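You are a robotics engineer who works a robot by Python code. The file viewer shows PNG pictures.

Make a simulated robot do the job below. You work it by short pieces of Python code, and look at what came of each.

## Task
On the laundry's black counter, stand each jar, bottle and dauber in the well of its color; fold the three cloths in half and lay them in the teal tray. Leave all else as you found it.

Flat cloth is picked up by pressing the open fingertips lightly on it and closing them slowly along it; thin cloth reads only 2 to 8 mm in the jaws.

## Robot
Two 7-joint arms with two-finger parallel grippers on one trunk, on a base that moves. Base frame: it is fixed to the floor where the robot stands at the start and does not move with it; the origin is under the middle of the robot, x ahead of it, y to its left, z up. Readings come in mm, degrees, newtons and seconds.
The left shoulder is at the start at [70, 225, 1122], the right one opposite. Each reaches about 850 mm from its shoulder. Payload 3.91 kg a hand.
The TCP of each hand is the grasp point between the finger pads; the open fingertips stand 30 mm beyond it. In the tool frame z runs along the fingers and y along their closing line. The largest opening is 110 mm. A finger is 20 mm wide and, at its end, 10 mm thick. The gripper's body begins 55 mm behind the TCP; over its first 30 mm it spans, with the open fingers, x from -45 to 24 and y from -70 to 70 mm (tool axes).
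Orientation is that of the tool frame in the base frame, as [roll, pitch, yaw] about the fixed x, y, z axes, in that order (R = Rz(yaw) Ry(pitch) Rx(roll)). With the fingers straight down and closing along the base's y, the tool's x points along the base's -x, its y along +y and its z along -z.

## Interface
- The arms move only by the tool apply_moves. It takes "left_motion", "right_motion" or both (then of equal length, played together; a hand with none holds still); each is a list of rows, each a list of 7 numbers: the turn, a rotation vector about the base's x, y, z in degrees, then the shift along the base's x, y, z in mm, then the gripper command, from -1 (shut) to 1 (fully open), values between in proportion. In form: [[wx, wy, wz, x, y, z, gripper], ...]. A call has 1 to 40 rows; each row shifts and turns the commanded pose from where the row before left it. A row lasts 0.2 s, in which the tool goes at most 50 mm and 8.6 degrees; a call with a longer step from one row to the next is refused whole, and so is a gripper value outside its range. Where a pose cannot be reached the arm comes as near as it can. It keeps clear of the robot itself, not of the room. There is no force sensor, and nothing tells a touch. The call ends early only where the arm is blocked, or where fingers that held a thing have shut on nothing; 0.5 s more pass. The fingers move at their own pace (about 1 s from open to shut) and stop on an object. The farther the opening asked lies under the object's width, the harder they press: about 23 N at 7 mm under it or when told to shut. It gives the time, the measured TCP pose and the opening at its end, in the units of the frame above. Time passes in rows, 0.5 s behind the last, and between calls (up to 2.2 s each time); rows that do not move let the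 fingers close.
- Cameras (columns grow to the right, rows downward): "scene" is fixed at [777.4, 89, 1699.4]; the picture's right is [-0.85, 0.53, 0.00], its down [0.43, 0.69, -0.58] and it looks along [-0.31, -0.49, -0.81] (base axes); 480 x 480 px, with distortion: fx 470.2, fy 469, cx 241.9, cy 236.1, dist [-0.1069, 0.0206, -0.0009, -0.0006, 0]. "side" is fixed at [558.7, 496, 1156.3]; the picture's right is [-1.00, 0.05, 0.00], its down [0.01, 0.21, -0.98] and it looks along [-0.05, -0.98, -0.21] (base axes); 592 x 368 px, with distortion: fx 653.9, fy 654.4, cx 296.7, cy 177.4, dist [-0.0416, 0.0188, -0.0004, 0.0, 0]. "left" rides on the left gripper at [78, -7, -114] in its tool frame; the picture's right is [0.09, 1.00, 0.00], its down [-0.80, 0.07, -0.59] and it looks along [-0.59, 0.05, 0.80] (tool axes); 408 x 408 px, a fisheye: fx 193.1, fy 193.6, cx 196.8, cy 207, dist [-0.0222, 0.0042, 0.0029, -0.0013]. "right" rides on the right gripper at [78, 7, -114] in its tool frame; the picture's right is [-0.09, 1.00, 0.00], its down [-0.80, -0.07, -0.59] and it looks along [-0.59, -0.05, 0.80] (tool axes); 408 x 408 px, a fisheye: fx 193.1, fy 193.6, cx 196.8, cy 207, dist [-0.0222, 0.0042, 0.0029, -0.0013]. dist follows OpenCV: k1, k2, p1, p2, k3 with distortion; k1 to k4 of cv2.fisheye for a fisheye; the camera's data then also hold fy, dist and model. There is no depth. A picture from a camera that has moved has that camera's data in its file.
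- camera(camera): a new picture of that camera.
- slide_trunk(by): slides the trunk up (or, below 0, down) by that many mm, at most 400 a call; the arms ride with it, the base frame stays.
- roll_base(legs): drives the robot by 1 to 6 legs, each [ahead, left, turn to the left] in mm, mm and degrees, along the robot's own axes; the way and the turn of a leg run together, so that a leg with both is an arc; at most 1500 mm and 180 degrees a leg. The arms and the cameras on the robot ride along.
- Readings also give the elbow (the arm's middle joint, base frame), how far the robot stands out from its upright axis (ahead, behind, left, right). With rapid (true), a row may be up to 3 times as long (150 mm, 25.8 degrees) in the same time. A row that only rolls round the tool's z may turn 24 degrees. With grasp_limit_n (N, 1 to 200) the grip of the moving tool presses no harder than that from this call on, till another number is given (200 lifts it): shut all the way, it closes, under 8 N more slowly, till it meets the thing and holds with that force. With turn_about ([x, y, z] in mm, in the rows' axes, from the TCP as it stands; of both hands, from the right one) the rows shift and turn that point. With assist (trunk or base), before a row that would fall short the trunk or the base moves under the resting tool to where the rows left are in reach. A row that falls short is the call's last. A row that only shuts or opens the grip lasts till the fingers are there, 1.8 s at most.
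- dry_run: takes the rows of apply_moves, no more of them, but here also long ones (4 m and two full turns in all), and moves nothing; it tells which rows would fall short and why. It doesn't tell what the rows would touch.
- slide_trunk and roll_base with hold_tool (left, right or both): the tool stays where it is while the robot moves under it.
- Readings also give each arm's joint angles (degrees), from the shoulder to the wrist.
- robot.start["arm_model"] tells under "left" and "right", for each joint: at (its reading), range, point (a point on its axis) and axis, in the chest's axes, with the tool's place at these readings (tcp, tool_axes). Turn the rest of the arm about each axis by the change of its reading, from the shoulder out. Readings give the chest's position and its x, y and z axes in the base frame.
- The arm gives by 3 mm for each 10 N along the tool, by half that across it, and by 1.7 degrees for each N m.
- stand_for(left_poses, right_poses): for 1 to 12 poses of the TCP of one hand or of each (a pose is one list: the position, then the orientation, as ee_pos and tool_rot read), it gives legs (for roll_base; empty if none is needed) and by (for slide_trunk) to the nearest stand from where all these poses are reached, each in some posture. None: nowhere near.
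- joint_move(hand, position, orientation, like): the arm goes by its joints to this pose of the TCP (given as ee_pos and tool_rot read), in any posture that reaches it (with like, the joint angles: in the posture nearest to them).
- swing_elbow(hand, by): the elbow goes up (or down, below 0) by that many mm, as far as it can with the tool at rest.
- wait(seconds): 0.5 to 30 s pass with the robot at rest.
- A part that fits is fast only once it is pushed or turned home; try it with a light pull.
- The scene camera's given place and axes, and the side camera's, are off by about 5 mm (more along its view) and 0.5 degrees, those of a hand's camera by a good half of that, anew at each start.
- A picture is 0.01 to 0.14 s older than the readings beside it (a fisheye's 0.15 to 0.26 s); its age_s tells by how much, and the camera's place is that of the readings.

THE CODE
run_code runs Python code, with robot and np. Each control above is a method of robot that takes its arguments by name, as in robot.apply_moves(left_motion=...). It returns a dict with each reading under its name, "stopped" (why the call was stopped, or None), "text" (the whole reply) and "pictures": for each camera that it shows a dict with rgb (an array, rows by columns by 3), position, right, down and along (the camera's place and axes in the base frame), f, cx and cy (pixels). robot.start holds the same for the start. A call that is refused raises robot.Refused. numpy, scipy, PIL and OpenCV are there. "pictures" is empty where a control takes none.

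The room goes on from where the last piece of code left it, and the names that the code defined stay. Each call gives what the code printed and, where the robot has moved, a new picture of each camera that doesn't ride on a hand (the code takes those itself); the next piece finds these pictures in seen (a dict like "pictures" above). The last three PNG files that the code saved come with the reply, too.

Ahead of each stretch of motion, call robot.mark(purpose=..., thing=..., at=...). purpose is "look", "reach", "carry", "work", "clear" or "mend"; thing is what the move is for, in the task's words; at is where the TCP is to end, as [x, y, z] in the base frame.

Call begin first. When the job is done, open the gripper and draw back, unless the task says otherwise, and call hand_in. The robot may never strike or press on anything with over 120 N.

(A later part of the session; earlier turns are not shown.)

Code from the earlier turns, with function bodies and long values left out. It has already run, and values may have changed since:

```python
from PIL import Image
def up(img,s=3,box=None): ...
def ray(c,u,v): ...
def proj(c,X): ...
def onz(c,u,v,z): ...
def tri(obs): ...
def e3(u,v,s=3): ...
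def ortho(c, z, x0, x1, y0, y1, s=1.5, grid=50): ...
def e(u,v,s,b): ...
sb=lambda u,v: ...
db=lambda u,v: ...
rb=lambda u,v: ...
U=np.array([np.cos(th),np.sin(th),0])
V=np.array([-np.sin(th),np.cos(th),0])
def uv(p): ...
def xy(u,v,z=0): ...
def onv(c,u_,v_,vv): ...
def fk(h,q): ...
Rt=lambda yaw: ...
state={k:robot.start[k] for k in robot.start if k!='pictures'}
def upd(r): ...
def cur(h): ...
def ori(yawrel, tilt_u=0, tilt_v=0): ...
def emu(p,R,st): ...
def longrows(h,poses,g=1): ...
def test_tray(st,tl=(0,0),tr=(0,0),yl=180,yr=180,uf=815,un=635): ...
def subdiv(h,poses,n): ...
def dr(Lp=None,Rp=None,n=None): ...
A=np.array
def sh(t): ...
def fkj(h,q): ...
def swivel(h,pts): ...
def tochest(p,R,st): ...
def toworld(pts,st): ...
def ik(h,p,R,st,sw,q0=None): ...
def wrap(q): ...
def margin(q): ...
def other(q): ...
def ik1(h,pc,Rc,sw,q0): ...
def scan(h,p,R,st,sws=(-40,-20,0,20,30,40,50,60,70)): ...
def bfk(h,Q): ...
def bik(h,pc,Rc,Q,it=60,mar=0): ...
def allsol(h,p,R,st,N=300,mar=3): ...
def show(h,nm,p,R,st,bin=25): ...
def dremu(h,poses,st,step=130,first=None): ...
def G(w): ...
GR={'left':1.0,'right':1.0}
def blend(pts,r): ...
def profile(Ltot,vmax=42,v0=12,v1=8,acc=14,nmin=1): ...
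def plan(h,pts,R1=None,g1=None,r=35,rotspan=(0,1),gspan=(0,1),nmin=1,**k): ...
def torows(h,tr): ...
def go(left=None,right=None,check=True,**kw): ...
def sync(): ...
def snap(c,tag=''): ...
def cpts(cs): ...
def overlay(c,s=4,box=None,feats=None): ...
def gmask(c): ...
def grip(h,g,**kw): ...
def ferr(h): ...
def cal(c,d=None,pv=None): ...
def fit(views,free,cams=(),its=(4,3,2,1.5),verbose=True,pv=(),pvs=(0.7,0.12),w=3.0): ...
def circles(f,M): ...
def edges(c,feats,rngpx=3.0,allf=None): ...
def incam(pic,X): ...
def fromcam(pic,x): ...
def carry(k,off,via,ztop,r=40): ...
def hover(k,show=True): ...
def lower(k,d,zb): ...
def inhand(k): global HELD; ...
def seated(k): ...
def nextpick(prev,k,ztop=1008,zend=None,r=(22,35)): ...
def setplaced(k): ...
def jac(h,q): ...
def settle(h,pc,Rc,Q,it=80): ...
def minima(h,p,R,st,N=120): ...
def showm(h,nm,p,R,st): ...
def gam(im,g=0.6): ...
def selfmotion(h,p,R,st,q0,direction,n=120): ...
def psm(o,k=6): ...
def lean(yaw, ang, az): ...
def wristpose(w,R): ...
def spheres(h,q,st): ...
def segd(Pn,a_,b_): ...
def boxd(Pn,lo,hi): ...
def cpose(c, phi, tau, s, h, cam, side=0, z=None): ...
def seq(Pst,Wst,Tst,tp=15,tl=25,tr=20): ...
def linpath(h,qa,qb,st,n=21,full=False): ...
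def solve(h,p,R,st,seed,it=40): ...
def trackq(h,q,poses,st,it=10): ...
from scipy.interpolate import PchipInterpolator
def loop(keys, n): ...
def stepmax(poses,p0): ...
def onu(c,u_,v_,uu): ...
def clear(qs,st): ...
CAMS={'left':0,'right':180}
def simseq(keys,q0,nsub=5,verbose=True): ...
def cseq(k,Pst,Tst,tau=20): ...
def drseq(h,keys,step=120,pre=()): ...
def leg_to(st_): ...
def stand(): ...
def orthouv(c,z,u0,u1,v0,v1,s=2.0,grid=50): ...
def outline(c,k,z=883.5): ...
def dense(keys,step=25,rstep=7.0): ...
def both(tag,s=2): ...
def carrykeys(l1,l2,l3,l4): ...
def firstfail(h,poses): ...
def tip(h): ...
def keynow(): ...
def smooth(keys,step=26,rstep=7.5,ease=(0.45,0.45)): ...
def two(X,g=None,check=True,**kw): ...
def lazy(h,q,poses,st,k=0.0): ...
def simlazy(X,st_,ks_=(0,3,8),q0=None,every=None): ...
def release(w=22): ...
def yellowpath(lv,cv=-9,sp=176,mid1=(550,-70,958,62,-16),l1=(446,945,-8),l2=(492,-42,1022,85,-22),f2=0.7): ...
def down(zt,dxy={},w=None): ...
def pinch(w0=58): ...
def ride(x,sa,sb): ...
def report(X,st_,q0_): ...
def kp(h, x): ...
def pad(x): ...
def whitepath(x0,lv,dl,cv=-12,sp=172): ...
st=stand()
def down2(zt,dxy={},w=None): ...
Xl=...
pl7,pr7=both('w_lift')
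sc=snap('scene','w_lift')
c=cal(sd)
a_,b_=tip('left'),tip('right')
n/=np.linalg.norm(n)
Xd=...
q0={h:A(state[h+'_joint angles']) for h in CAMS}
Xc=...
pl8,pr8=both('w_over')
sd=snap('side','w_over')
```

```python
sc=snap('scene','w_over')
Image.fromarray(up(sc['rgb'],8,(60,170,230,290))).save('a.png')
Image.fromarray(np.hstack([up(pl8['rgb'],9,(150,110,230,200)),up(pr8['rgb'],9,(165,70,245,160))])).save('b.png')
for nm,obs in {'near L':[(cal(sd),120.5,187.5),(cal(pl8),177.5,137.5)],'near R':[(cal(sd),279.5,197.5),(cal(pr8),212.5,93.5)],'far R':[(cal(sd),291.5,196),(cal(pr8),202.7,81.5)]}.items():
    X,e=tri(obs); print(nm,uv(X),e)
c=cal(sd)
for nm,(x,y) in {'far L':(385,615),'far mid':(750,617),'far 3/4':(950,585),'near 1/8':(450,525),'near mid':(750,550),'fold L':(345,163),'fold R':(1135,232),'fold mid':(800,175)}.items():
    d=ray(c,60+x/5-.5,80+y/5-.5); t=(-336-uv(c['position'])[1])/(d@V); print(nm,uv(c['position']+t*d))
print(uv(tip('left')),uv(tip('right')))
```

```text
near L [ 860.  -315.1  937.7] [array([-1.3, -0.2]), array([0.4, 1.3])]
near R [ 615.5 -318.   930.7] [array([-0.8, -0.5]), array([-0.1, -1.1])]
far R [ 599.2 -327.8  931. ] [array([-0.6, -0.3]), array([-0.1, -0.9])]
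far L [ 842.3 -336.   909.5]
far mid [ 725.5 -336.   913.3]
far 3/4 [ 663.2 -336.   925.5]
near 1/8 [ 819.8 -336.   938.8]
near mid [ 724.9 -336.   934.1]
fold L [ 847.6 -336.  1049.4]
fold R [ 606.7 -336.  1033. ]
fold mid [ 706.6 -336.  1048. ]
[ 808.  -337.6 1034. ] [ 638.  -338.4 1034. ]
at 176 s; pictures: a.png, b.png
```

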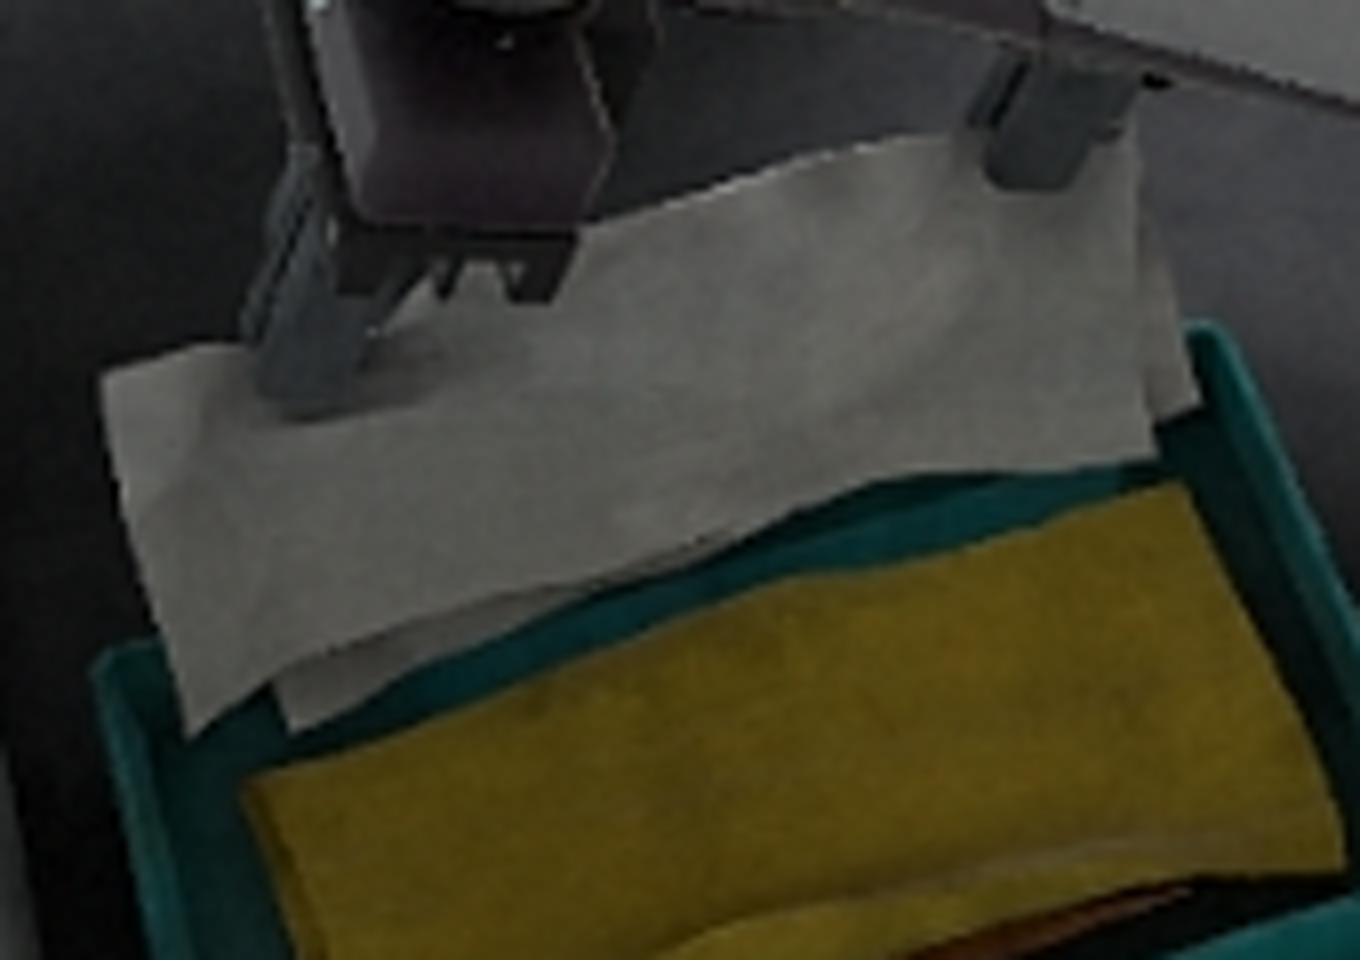

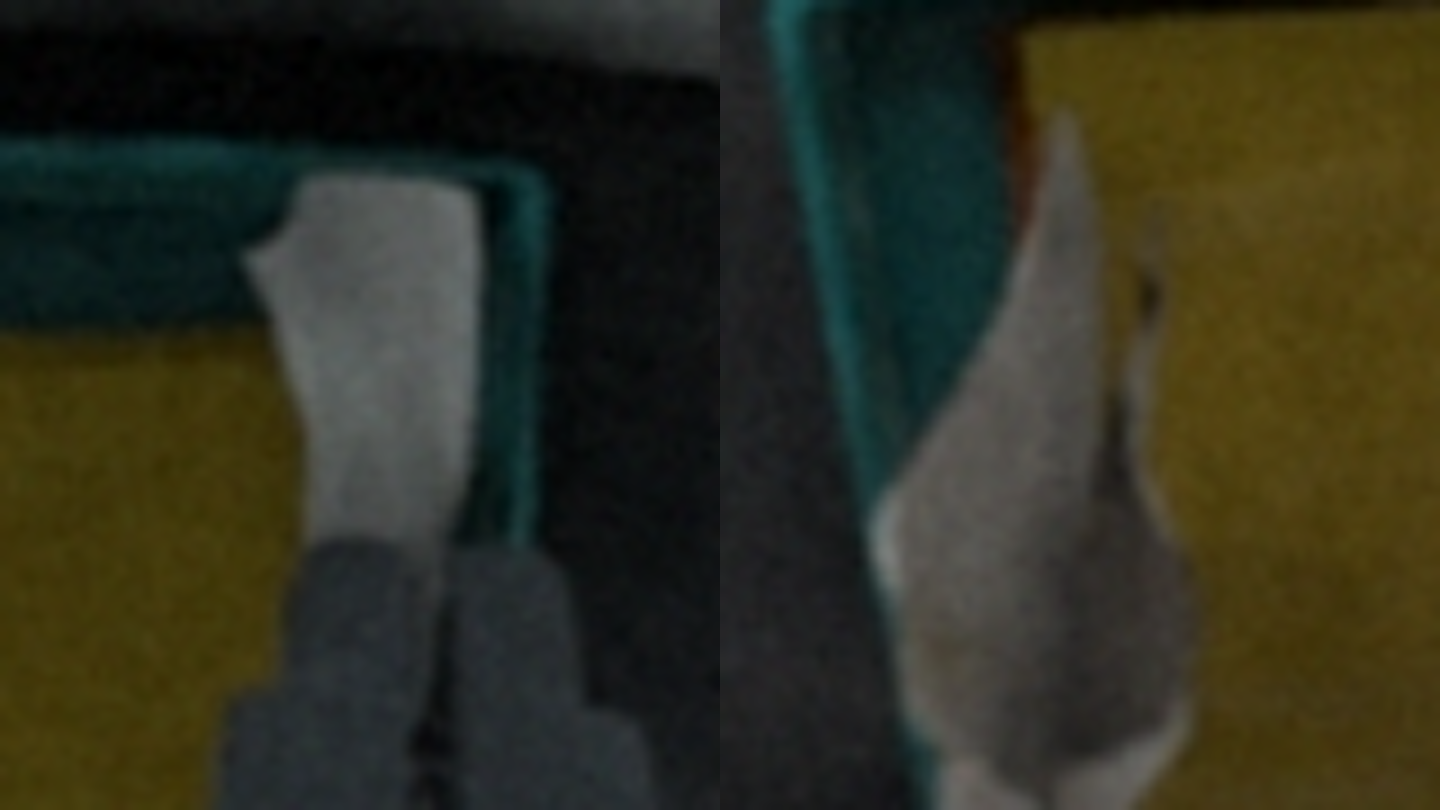

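```python
pl8,pr8=snap('left','w_over2'),snap('right','w_over2'); sd=snap('side','w_over2'); sc=snap('scene','w_over2')
Image.fromarray(up(sc['rgb'],8,(60,170,230,290))).save('a.png')
Image.fromarray(np.hstack([up(pl8['rgb'],9,(150,110,230,200)),up(pr8['rgb'],9,(165,70,245,160))])).save('b.png')
Image.fromarray(up(sd['rgb'],7,(110,100,310,240))).save('c.png')
```

```text
at 176 s; pictures: a.png, b.png, c.png
```

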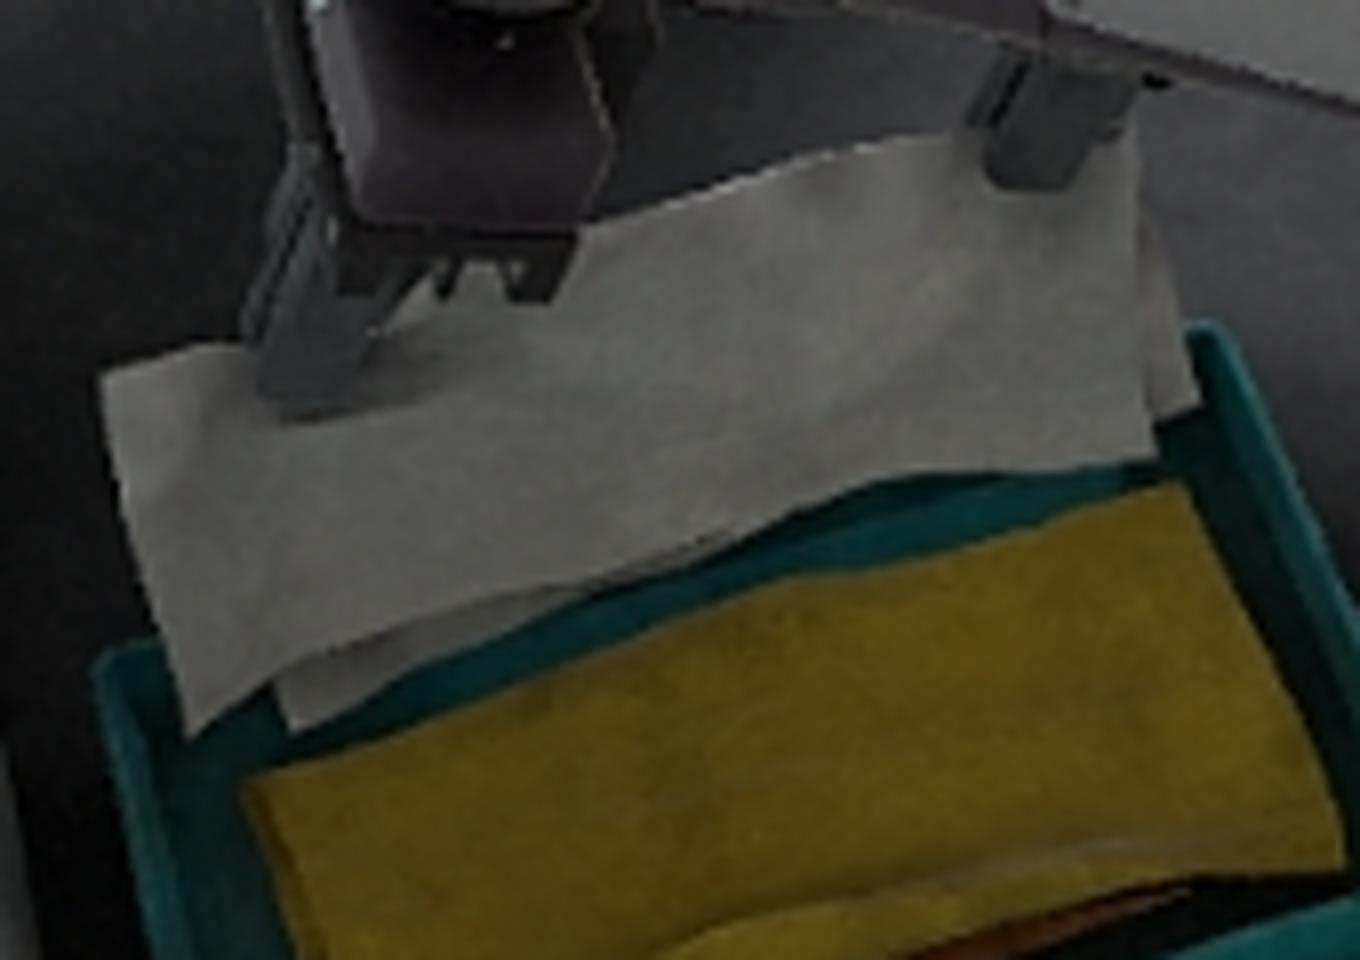

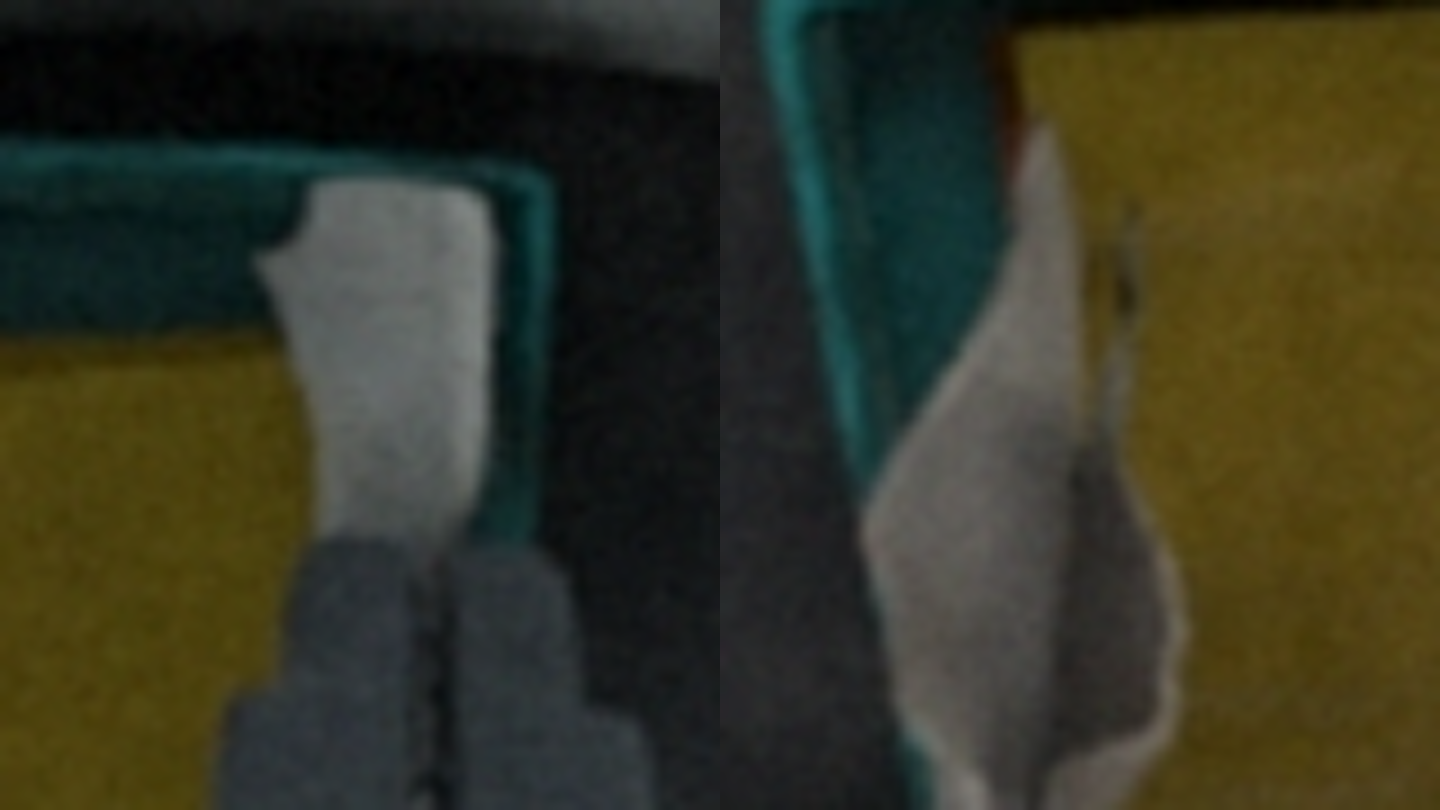

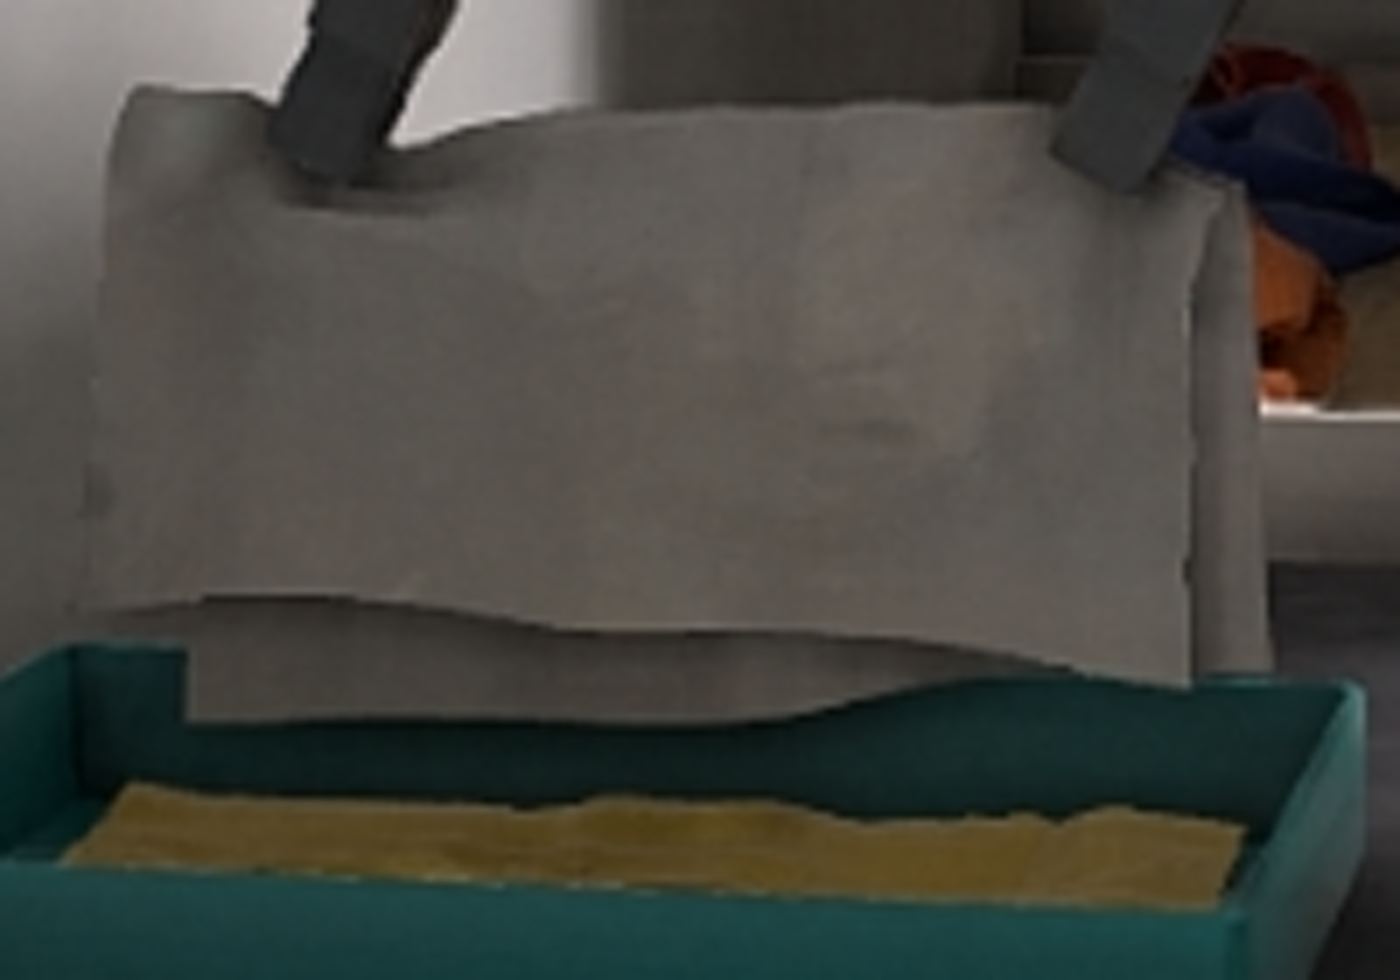

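```python
S=lambda x,y:(cal(sc),60+x/8-.5,170+y/8-.5); D=lambda x,y:(cal(sd),110+x/7-.5,100+y/7-.5)
for nm,obs in {'far L':[S(295,733),D(188,722)],'near L':[S(190,738),D(78,613)],'near R':[S(1158,455),D(1190,690)],'far R':[S(1200,402),D(1272,672)],'fold L':[S(103,375),D(133,88)],'yellow farR':[S(247,782),D(128,785)],'yellow nearR':[S(1183,483),D(1247,828)]}.items():
    X,e=tri(obs); print(nm,uv(X),e)
Image.fromarray(orthouv(sc,893,560,900,-380,-160,2.5)).save('a.png')
```

```text
far L [ 838.9 -327.1  911.6] [array([ 0., -0.]), array([-0.1,  0. ])]
near L [ 859.3 -316.5  937.5] [array([ 0.4, -0.4]), array([-0.7,  0.2])]
near R [ 614.8 -321.4  928.4] [array([-0.1,  0.1]), array([ 0.2, -0.1])]
far R [ 599.5 -332.7  930. ] [array([ 0., -0.]), array([-0.1,  0. ])]
fold L [ 846.2 -335.  1049.8] [array([-0.4,  0.4]), array([ 0.6, -0.1])]
yellow farR [ 854.6 -328.   896.3] [array([ 0.2, -0.2]), array([-0.4,  0.1])]
yellow nearR [ 605.4 -334.7  895. ] [array([ 0.1, -0.1]), array([-0.1,  0. ])]
at 176 s; pictures: a.png
```

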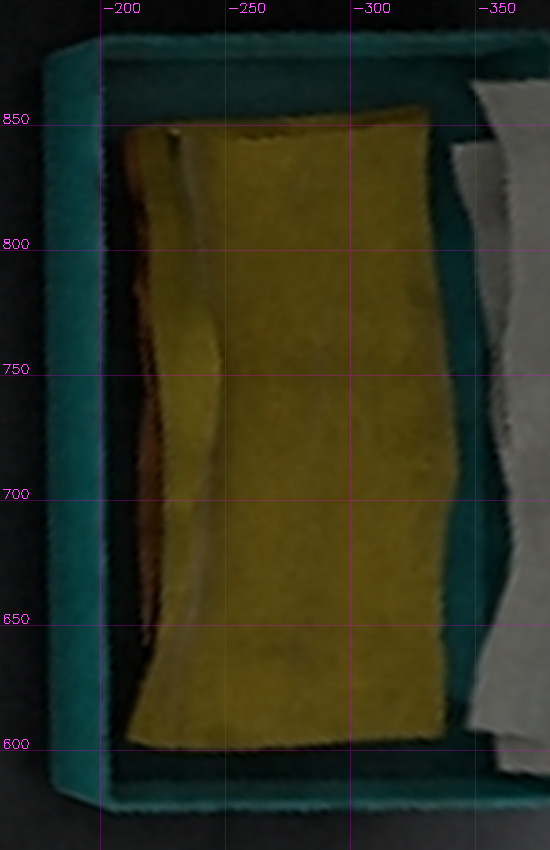

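```python
Xd=smooth([Xc[-1]]+[pad(x+(170,)) for x in [(723,-345,1016,.3,-26,3),(723,-336,998,.3,-25,4),(723,-306,974,.3,-23,7),(723,-274,947,.3,-21.5,10),(723,-246,923,.3,-20,12),(723,-224,906,.3,-20,13)]],step=15)
q0={h:A(state[h+'_joint angles']) for h in CAMS}
print(report(Xd,st,q0)[0],len(Xd))
ff={h:firstfail(h,[kp(h,x) for x in Xd]) for h in CAMS}; print(ff)
if all(f[0] is None or 'other arm' in f[1] for f in ff.values()):
    robot.mark(purpose='carry',thing='white cloth',at=[float(x) for x in (kp('left',Xd[-1])[0]+kp('right',Xd[-1])[0])/2])
    r=two(Xd)
    pl9,pr9=both('w_laid')
    Image.fromarray(np.hstack([orthouv(pl9,899,570,890,-380,-170,2.5),orthouv(pr9,899,570,890,-380,-170,2.5)])).save('b.png')
```

```text
arms 40 rack 123 wall 55 fuse 88 chest 25 | m 9 21 q4 44 84 cam q6 0 err 0 15
{'left': (None, 'ok'), 'right': (None, 'ok')}
left uv [ 797.2 -216.5  933.5] err [-0.5  0.6  0.1] rot err 0.3 gap 2.2 q [41.6, 1.7, -49.1, 47.1, -38.2, -42.4, -103.7] elbow [ 450.    1. 1220.]
right uv [ 627.8 -216.8  933.7] err [0.2 1.  0.3] rot err 0.3 gap 2.9 q [20.4, 12.1, -63.4, 85.5, -0.6, -88.3, 66.4] elbow [ 401. -496. 1161.]
t 180.3 stopped None chest z 1435.6
at 180 s; pictures: scene, side, a.png, b.png
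```

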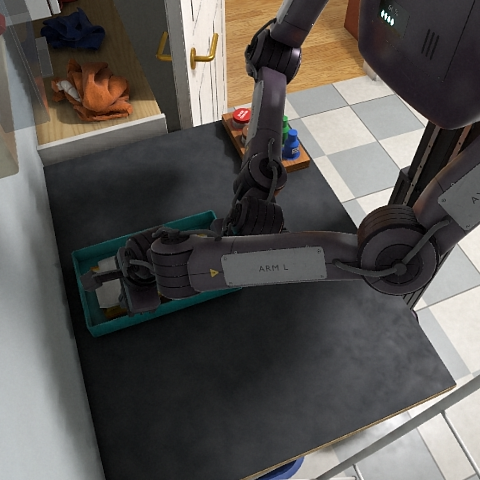

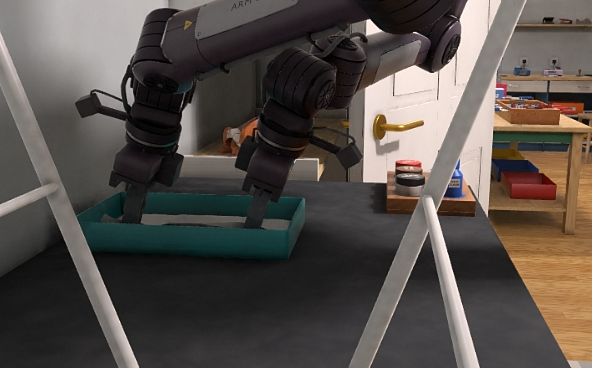

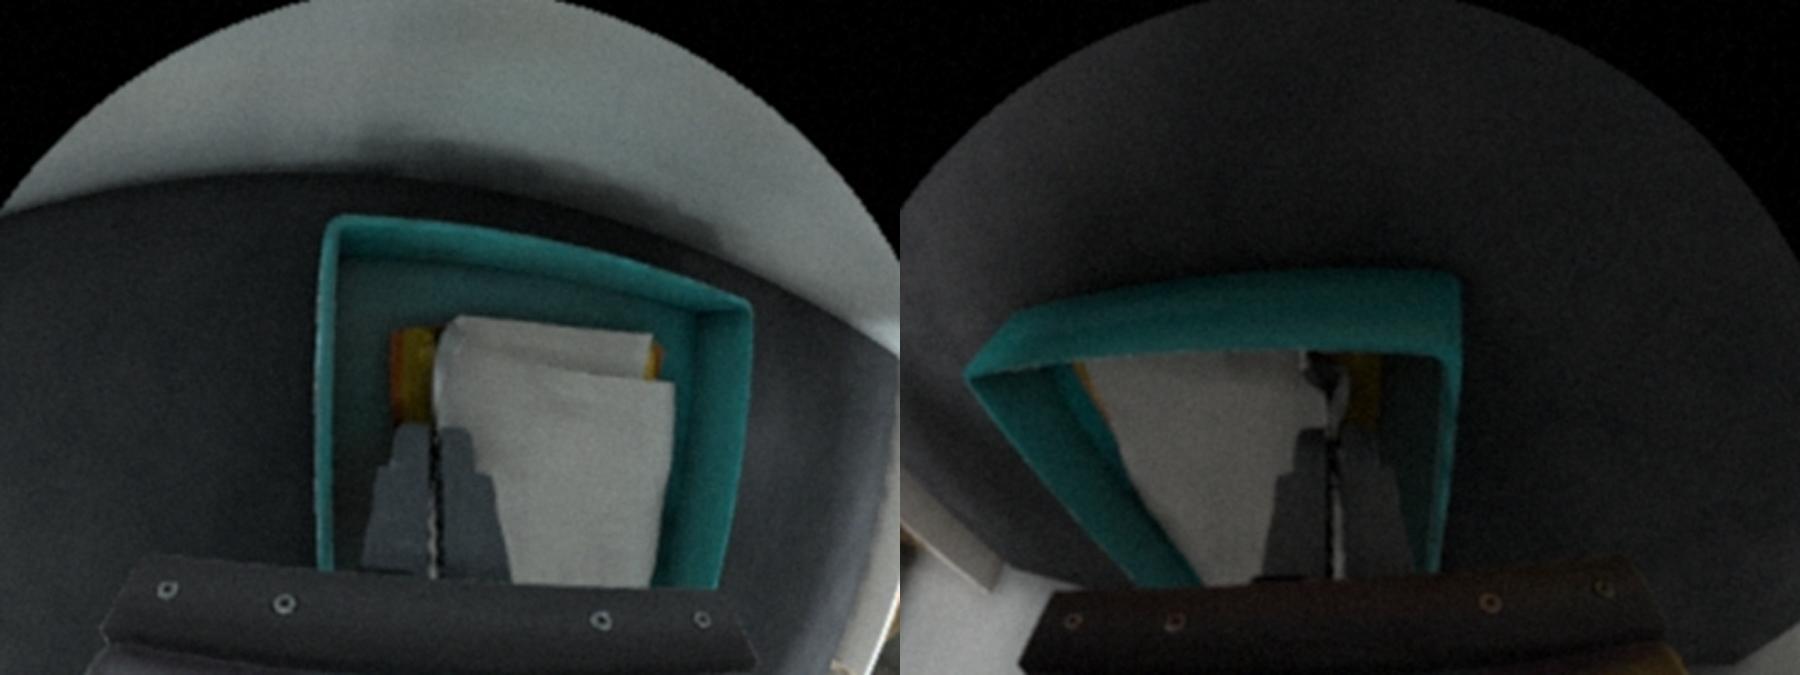

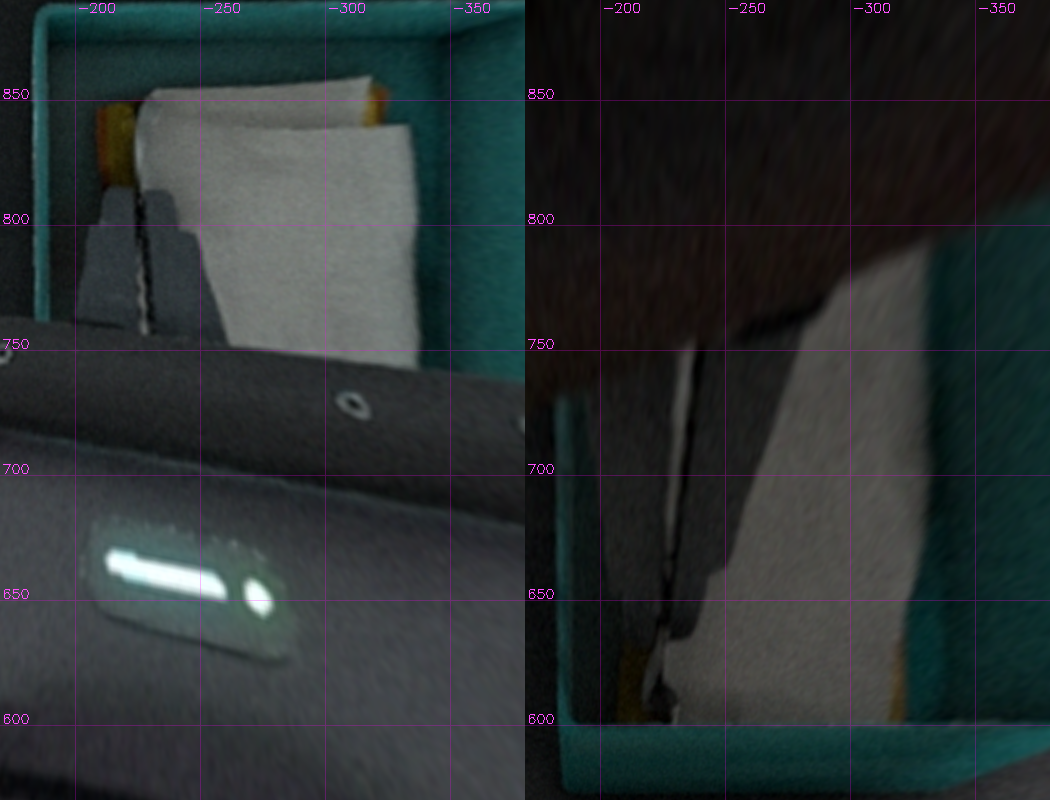

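```python
xe=Xd[-1]
xr=xe.copy(); R_=kp('left',xe)[1]; dz=-R_.apply([0,0,1.]); dzu=A([dz@U,dz@V,dz[2]])
xr[:3]+=dzu*34
robot.mark(purpose='clear',thing='white cloth',at=[float(x) for x in (kp('left',xr)[0]+kp('right',xr)[0])/2])
r=release(22)
Xr=[xe+(xr-xe)*f for f in (.2,.55,.85,1)]
r=two(Xr)
pl9,pr9=snap('left','w_rel'),snap('right','w_rel')
```

```text
left uv [ 797.9 -216.4  933.6] err [0.1 0.5 0.2] rot err 0.3 gap 22.2 q [41.7, 1.6, -49.0, 46.8, -38.2, -42.3, -103.8] elbow [ 450.   -0. 1220.]
right uv [ 627.5 -217.6  934. ] err [-0.2  0.3  0.6] rot err 0.4 gap 21.8 q [20.3, 12.2, -63.3, 85.7, -0.7, -88.4, 66.3] elbow [ 401. -496. 1160.]
t 181.1 stopped None chest z 1435.6
left uv [ 785.8 -209.1  964.5] err [-0.4  0.4 -0. ] rot err 0.3 gap 22.2 q [39.6, 5.5, -46.4, 57.7, -44.7, -47.6, -98.4] elbow [ 440.   20. 1213.]
right uv [ 616.6 -209.6  965. ] err [0.5 0.7 0.5] rot err 0.3 gap 21.8 q [20.2, 12.3, -63.2, 91.2, -0.5, -93.7, 66.1] elbow [ 400. -497. 1160.]
t 182.2 stopped None chest z 1435.6
at 182 s; pictures: scene, side
```

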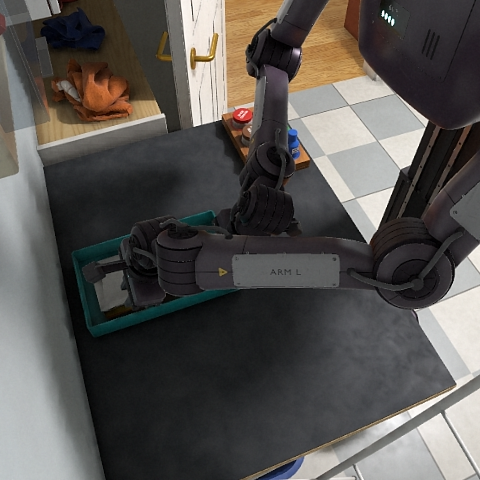

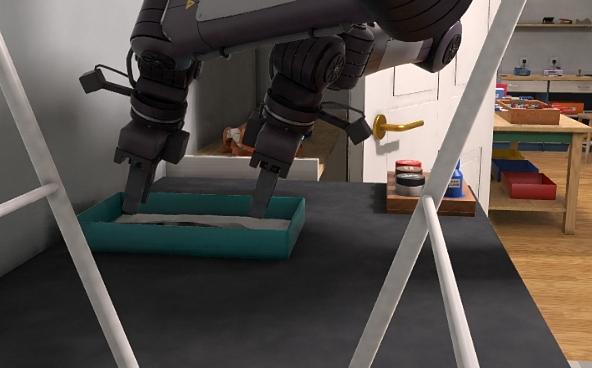

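```python
pl9,pr9=both('w_rel2'); sc=snap('scene','w_rel2'); sd=snap('side','w_rel2')
Image.fromarray(np.hstack([orthouv(pl9,900,570,890,-380,-170,2.5),orthouv(pr9,900,570,890,-380,-170,2.5)])).save('b.png')
Image.fromarray(up(sd['rgb'],6,(70,170,320,270))).save('c.png')
```

```text
at 182 s; pictures: a.png, b.png, c.png
```

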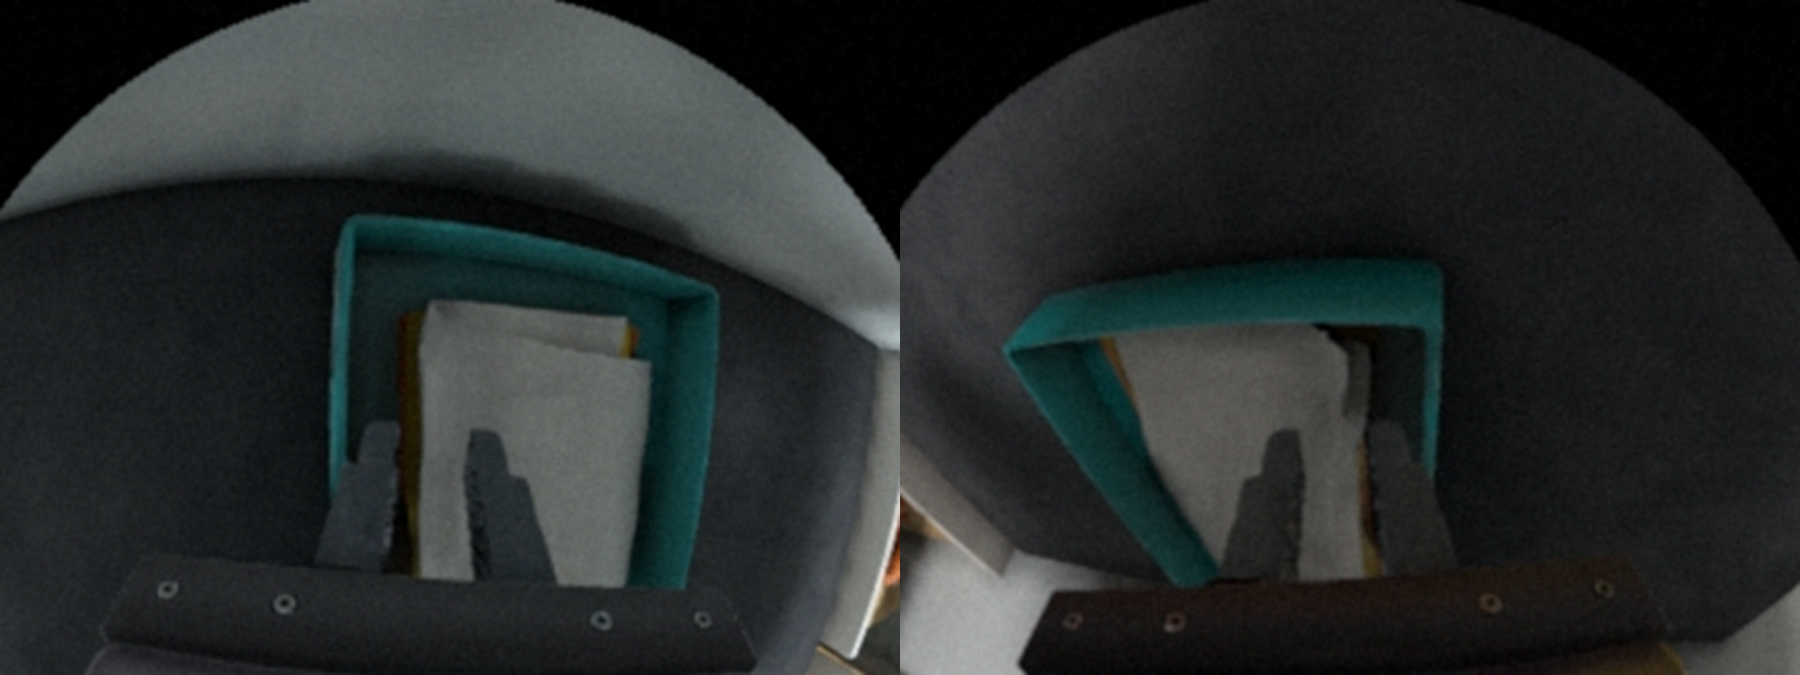

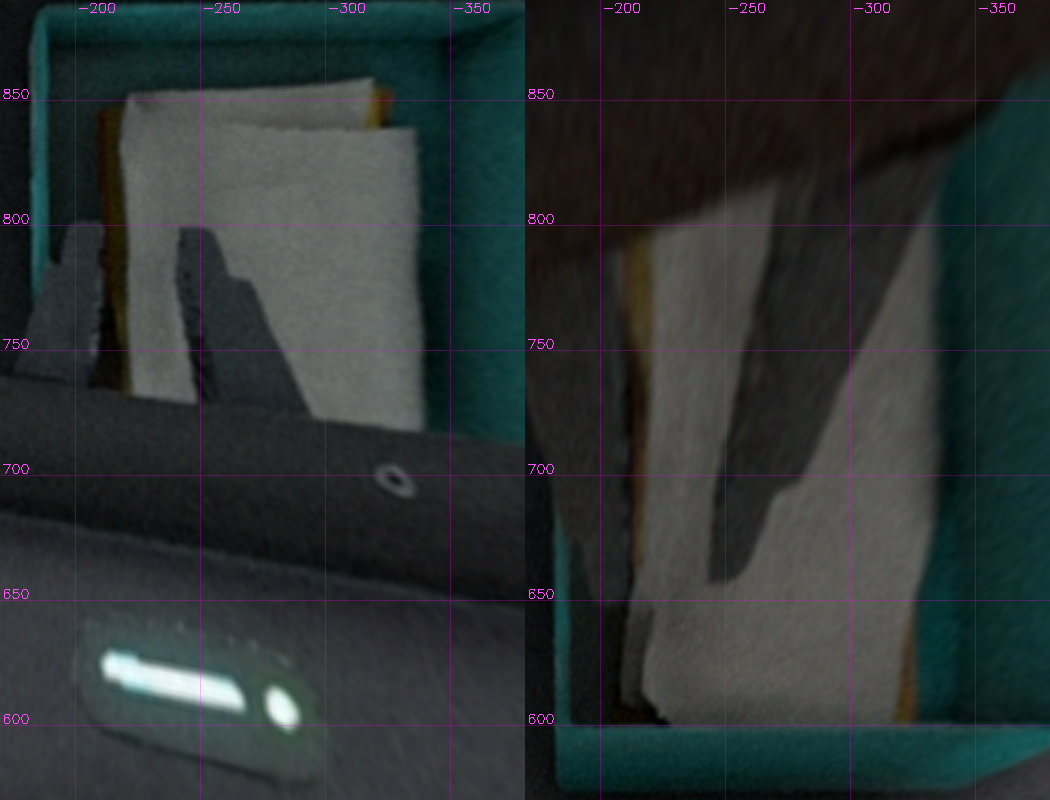

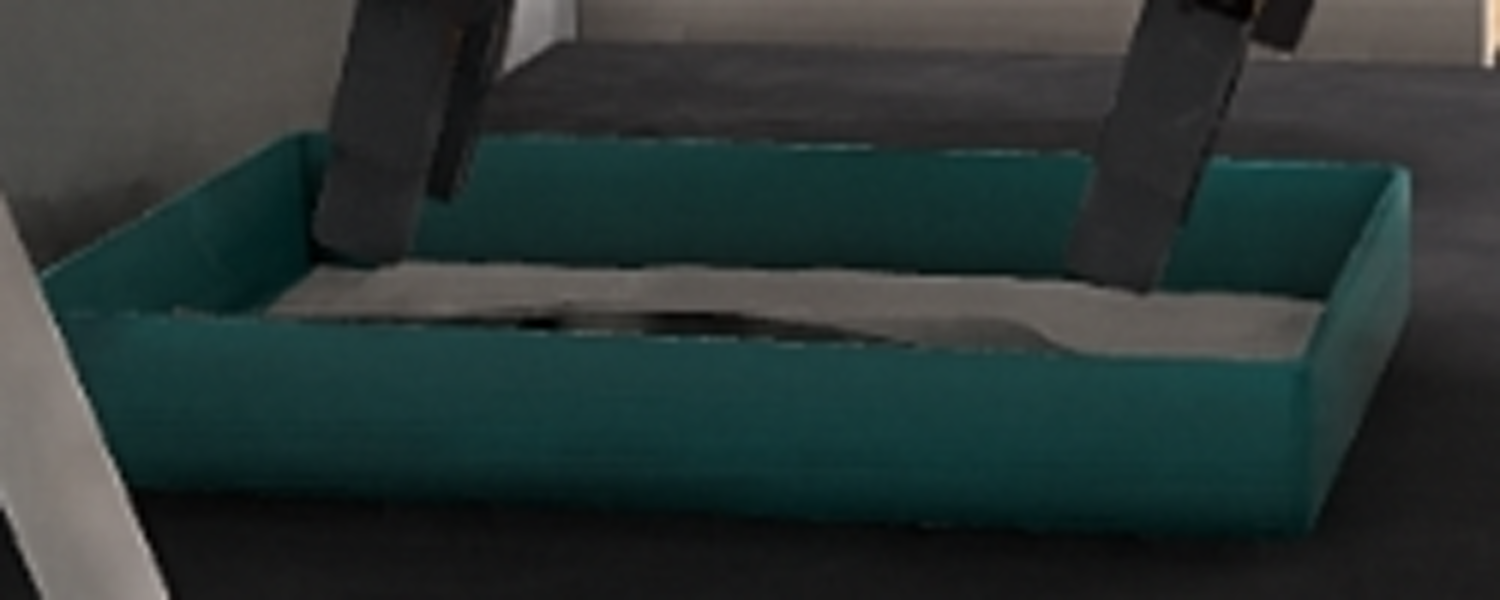

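```python
def one(h,k):
    R=ori(k[3]+CAMS[h],k[4],k[5]); return xy(*k[:3])-R.apply([0,0,30.]),R
def path1(h,keys,n,ease=True):
    K=A(keys,float)
    def cost(a_,b_): return max(np.linalg.norm(one(h,b_)[0]-one(h,a_)[0])/30,np.degrees((one(h,b_)[1]*one(h,a_)[1].inv()).magnitude())/7.5,1e-3)
    t=np.r_[0,np.cumsum([cost(a_,b_) for a_,b_ in zip(K,K[1:])])]; f=PchipInterpolator(t,K)
    s=np.arange(1,n+1)/n; s=(0.35*s+0.65*(1-np.cos(np.pi*s))/2) if ease else s
    return [one(h,f(x*t[-1])) for x in s]
kl=[*uv(tip('left')),.3,-20,13]; kr=[*uv(tip('right')),.3,-20,13]; print(np.round(kl),np.round(kr))
q0={h:A(state[h+'_joint angles']) for h in CAMS}
PL=path1('left',[kl,(798,-260,929,0,-18.5,5),(799,-279,910,0,-18,0),(799,-280,899.5,0,-18,0)],9)
for kre in [(575,-430,1030,-5,-27,0),(560,-400,1030,0,-27,0),(590,-450,1030,-10,-27,0)]:
    PR=path1('right',[kr,(612,-290,990,0,-25,6),kre],9)
    ql=lazy('left',q0['left'],PL,st,3); qr=lazy('right',q0['right'],PR,st,3)
    C=[clear({'left':a_[0],'right':b_[0]},st) for a_,b_ in zip(ql,qr)]
    print(kre,{k:int(min(c_[k] for c_ in C)) for k in C[0]},ql[-1][0].round(),qr[-1][0].round(),firstfail('right',PR))
print(firstfail('left',PL), firstfail('left',PL+[one('left',(811,-265,896,4,-18,0))]))
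print(robot.dry_run(left_motion=torows('left',[(*p,GR['left']) for p in PL]),right_motion=torows('right',[(*p,GR['right']) for p in PR]))['text'][:600])
```

```text
[ 796. -216.  937.    0.  -20.   13.] [ 626. -217.  937.    0.  -20.   13.]
(575, -430, 1030, -5, -27, 0) {'arms': 46, 'rack': 112, 'wall': 59, 'fuse': 129, 'door': 159, 'chest': 19, 'bott': 132} [  49.  -16.  -57.   25.  -30.  -50. -105.] [-36.  20.  -6. 137.  -6. -73.  36.] (None, 'ok')
(560, -400, 1030, 0, -27, 0) {'arms': 45, 'rack': 112, 'wall': 59, 'fuse': 129, 'door': 159, 'chest': 19, 'bott': 132} [  49.  -16.  -57.   25.  -30.  -50. -105.] [-30.  38. -20. 138.   1. -75.  46.] (None, 'ok')
(590, -450, 1030, -10, -27, 0) {'arms': 47, 'rack': 112, 'wall': 59, 'fuse': 129, 'door': 160, 'chest': 19, 'bott': 132} [  49.  -16.  -57.   25.  -30.  -50. -105.] [-34.   6.   3. 135. -11. -74.  30.] (None, 'ok')
(None, 'ok') (None, 'ok')
every row is in reach
at 182 s; pictures: scene, side
```

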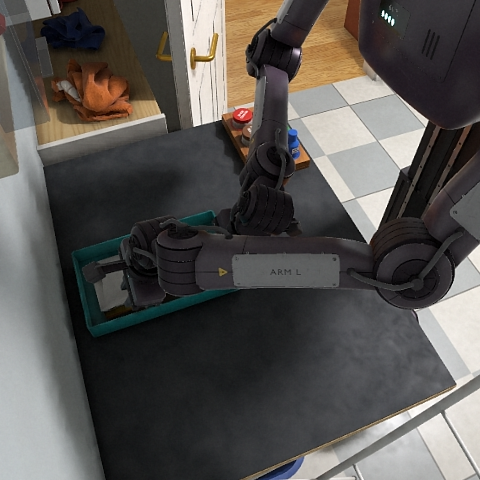

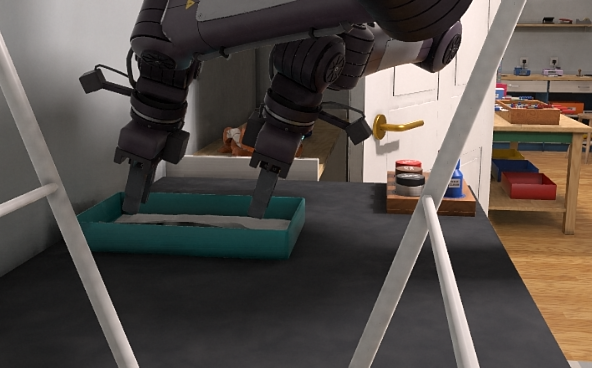

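```python
KL=(795,-280,899,0,-21,0); KR=(590,-425,1030,-5,-27,0)
PL=path1('left',[kl,(795,-260,929,0,-20.5,5),(795,-279,910,0,-21,0),KL],9)
PR=path1('right',[kr,(614,-290,990,0,-25,6),KR],9)
gr=[GR['right']]*2+list(np.linspace(GR['right'],1,8)[1:])
robot.mark(purpose='mend',thing='white cloth',at=[float(x) for x in PL[-1][0]])
r=go(left=[(*p,GR['left']) for p in PL],right=[(*p,g) for p,g in zip(PR,gr)])
print(ferr('left'))
pl10,pr10=both('w_press')
Image.fromarray(np.hstack([orthouv(pl10,900,570,890,-380,-170,2.5),orthouv(pr10,900,570,890,-380,-170,2.5)])).save('b.png')
```

```text
left uv [ 783.7 -278.5  927.5] err [-0.2  1.6  0.5] rot err 0.1 gap 22.2 q [46.0, -10.9, -60.8, 35.9, -29.1, -52.0, -101.0] elbow [ 464.  -66. 1241.]
right uv [ 576.  -424.1 1057.8] err [-0.2  1.   1.1] rot err 0.3 gap 109.9 q [-32.5, 17.2, -5.8, 135.6, -5.4, -75.4, 33.0] elbow [ 157. -560. 1183.]
t 185.1 stopped None chest z 1435.6
[-0.2  1.6  0.5]
at 185 s; pictures: scene, side, a.png, b.png
```

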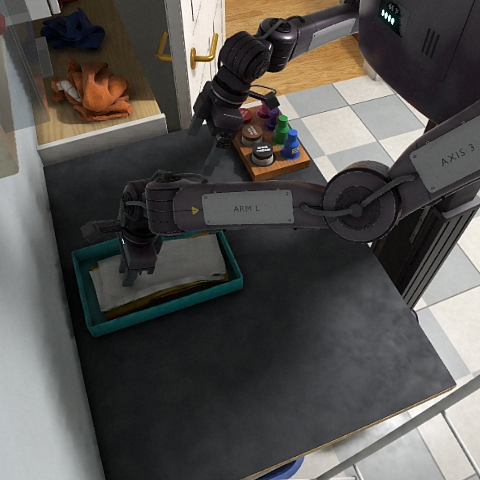

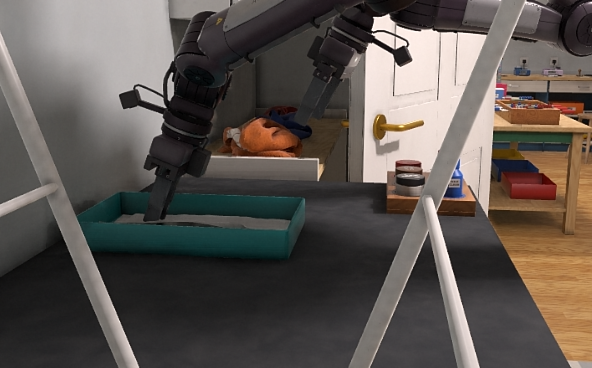

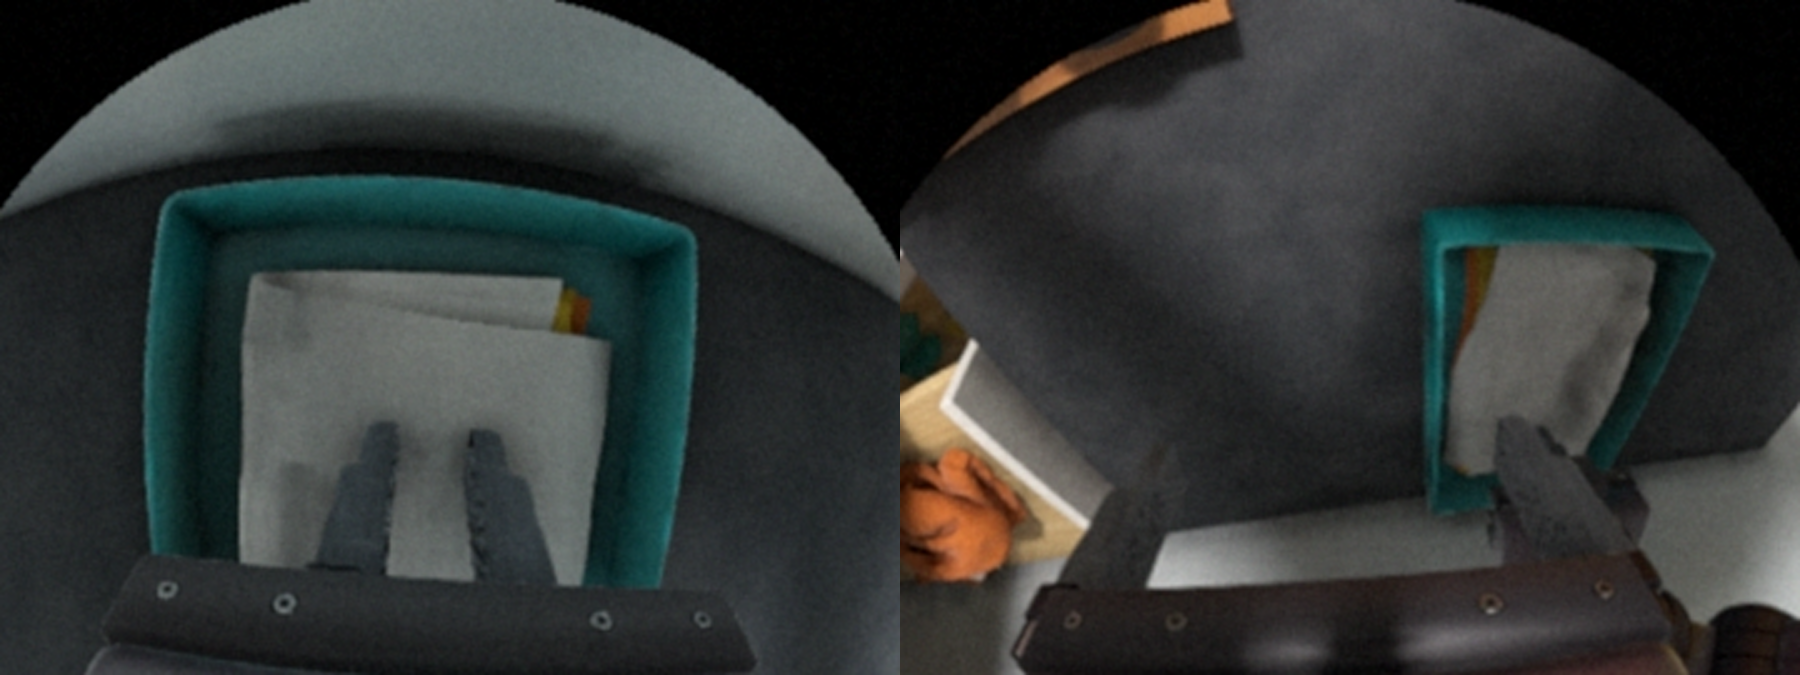

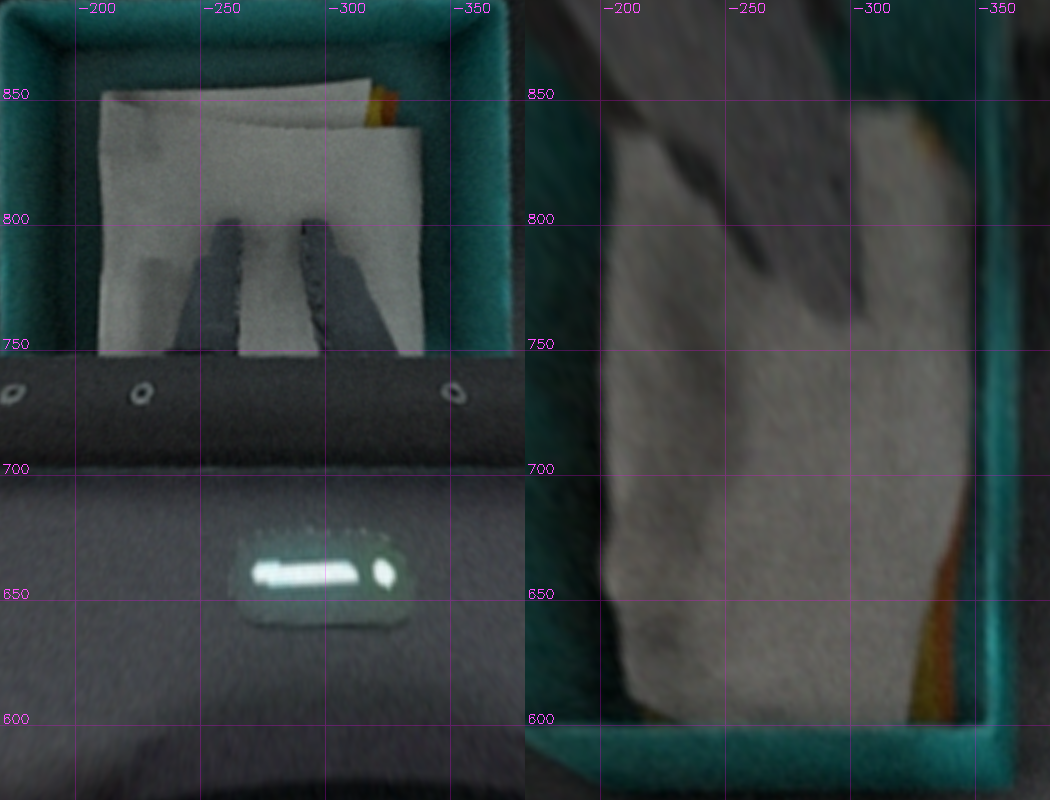

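```python
KL2=(806,-265,898.5,4,-21,0)
PL=[one('left',A(KL)+(A(KL2)-A(KL))*f+[0,0,dz_,0,0,0]) for f,dz_ in ((.15,-.35),(.5,-.2),(.85,0),(1,0))]
robot.mark(purpose='mend',thing='white cloth',at=[float(x) for x in PL[-1][0]])
r=go(left=[(*p,GR['left']) for p in PL])
print(ferr('left'))
```

```text
left uv [ 794.9 -264.   926.9] err [-0.2  1.1  0.4] rot err 0.3 gap 22.2 q [46.6, -10.3, -59.0, 34.3, -28.4, -51.0, -100.0] elbow [ 466.  -62. 1242.]
t 186.2 stopped None chest z 1435.6
[-0.2  1.1  0.4]
at 186 s; pictures: scene, side
```

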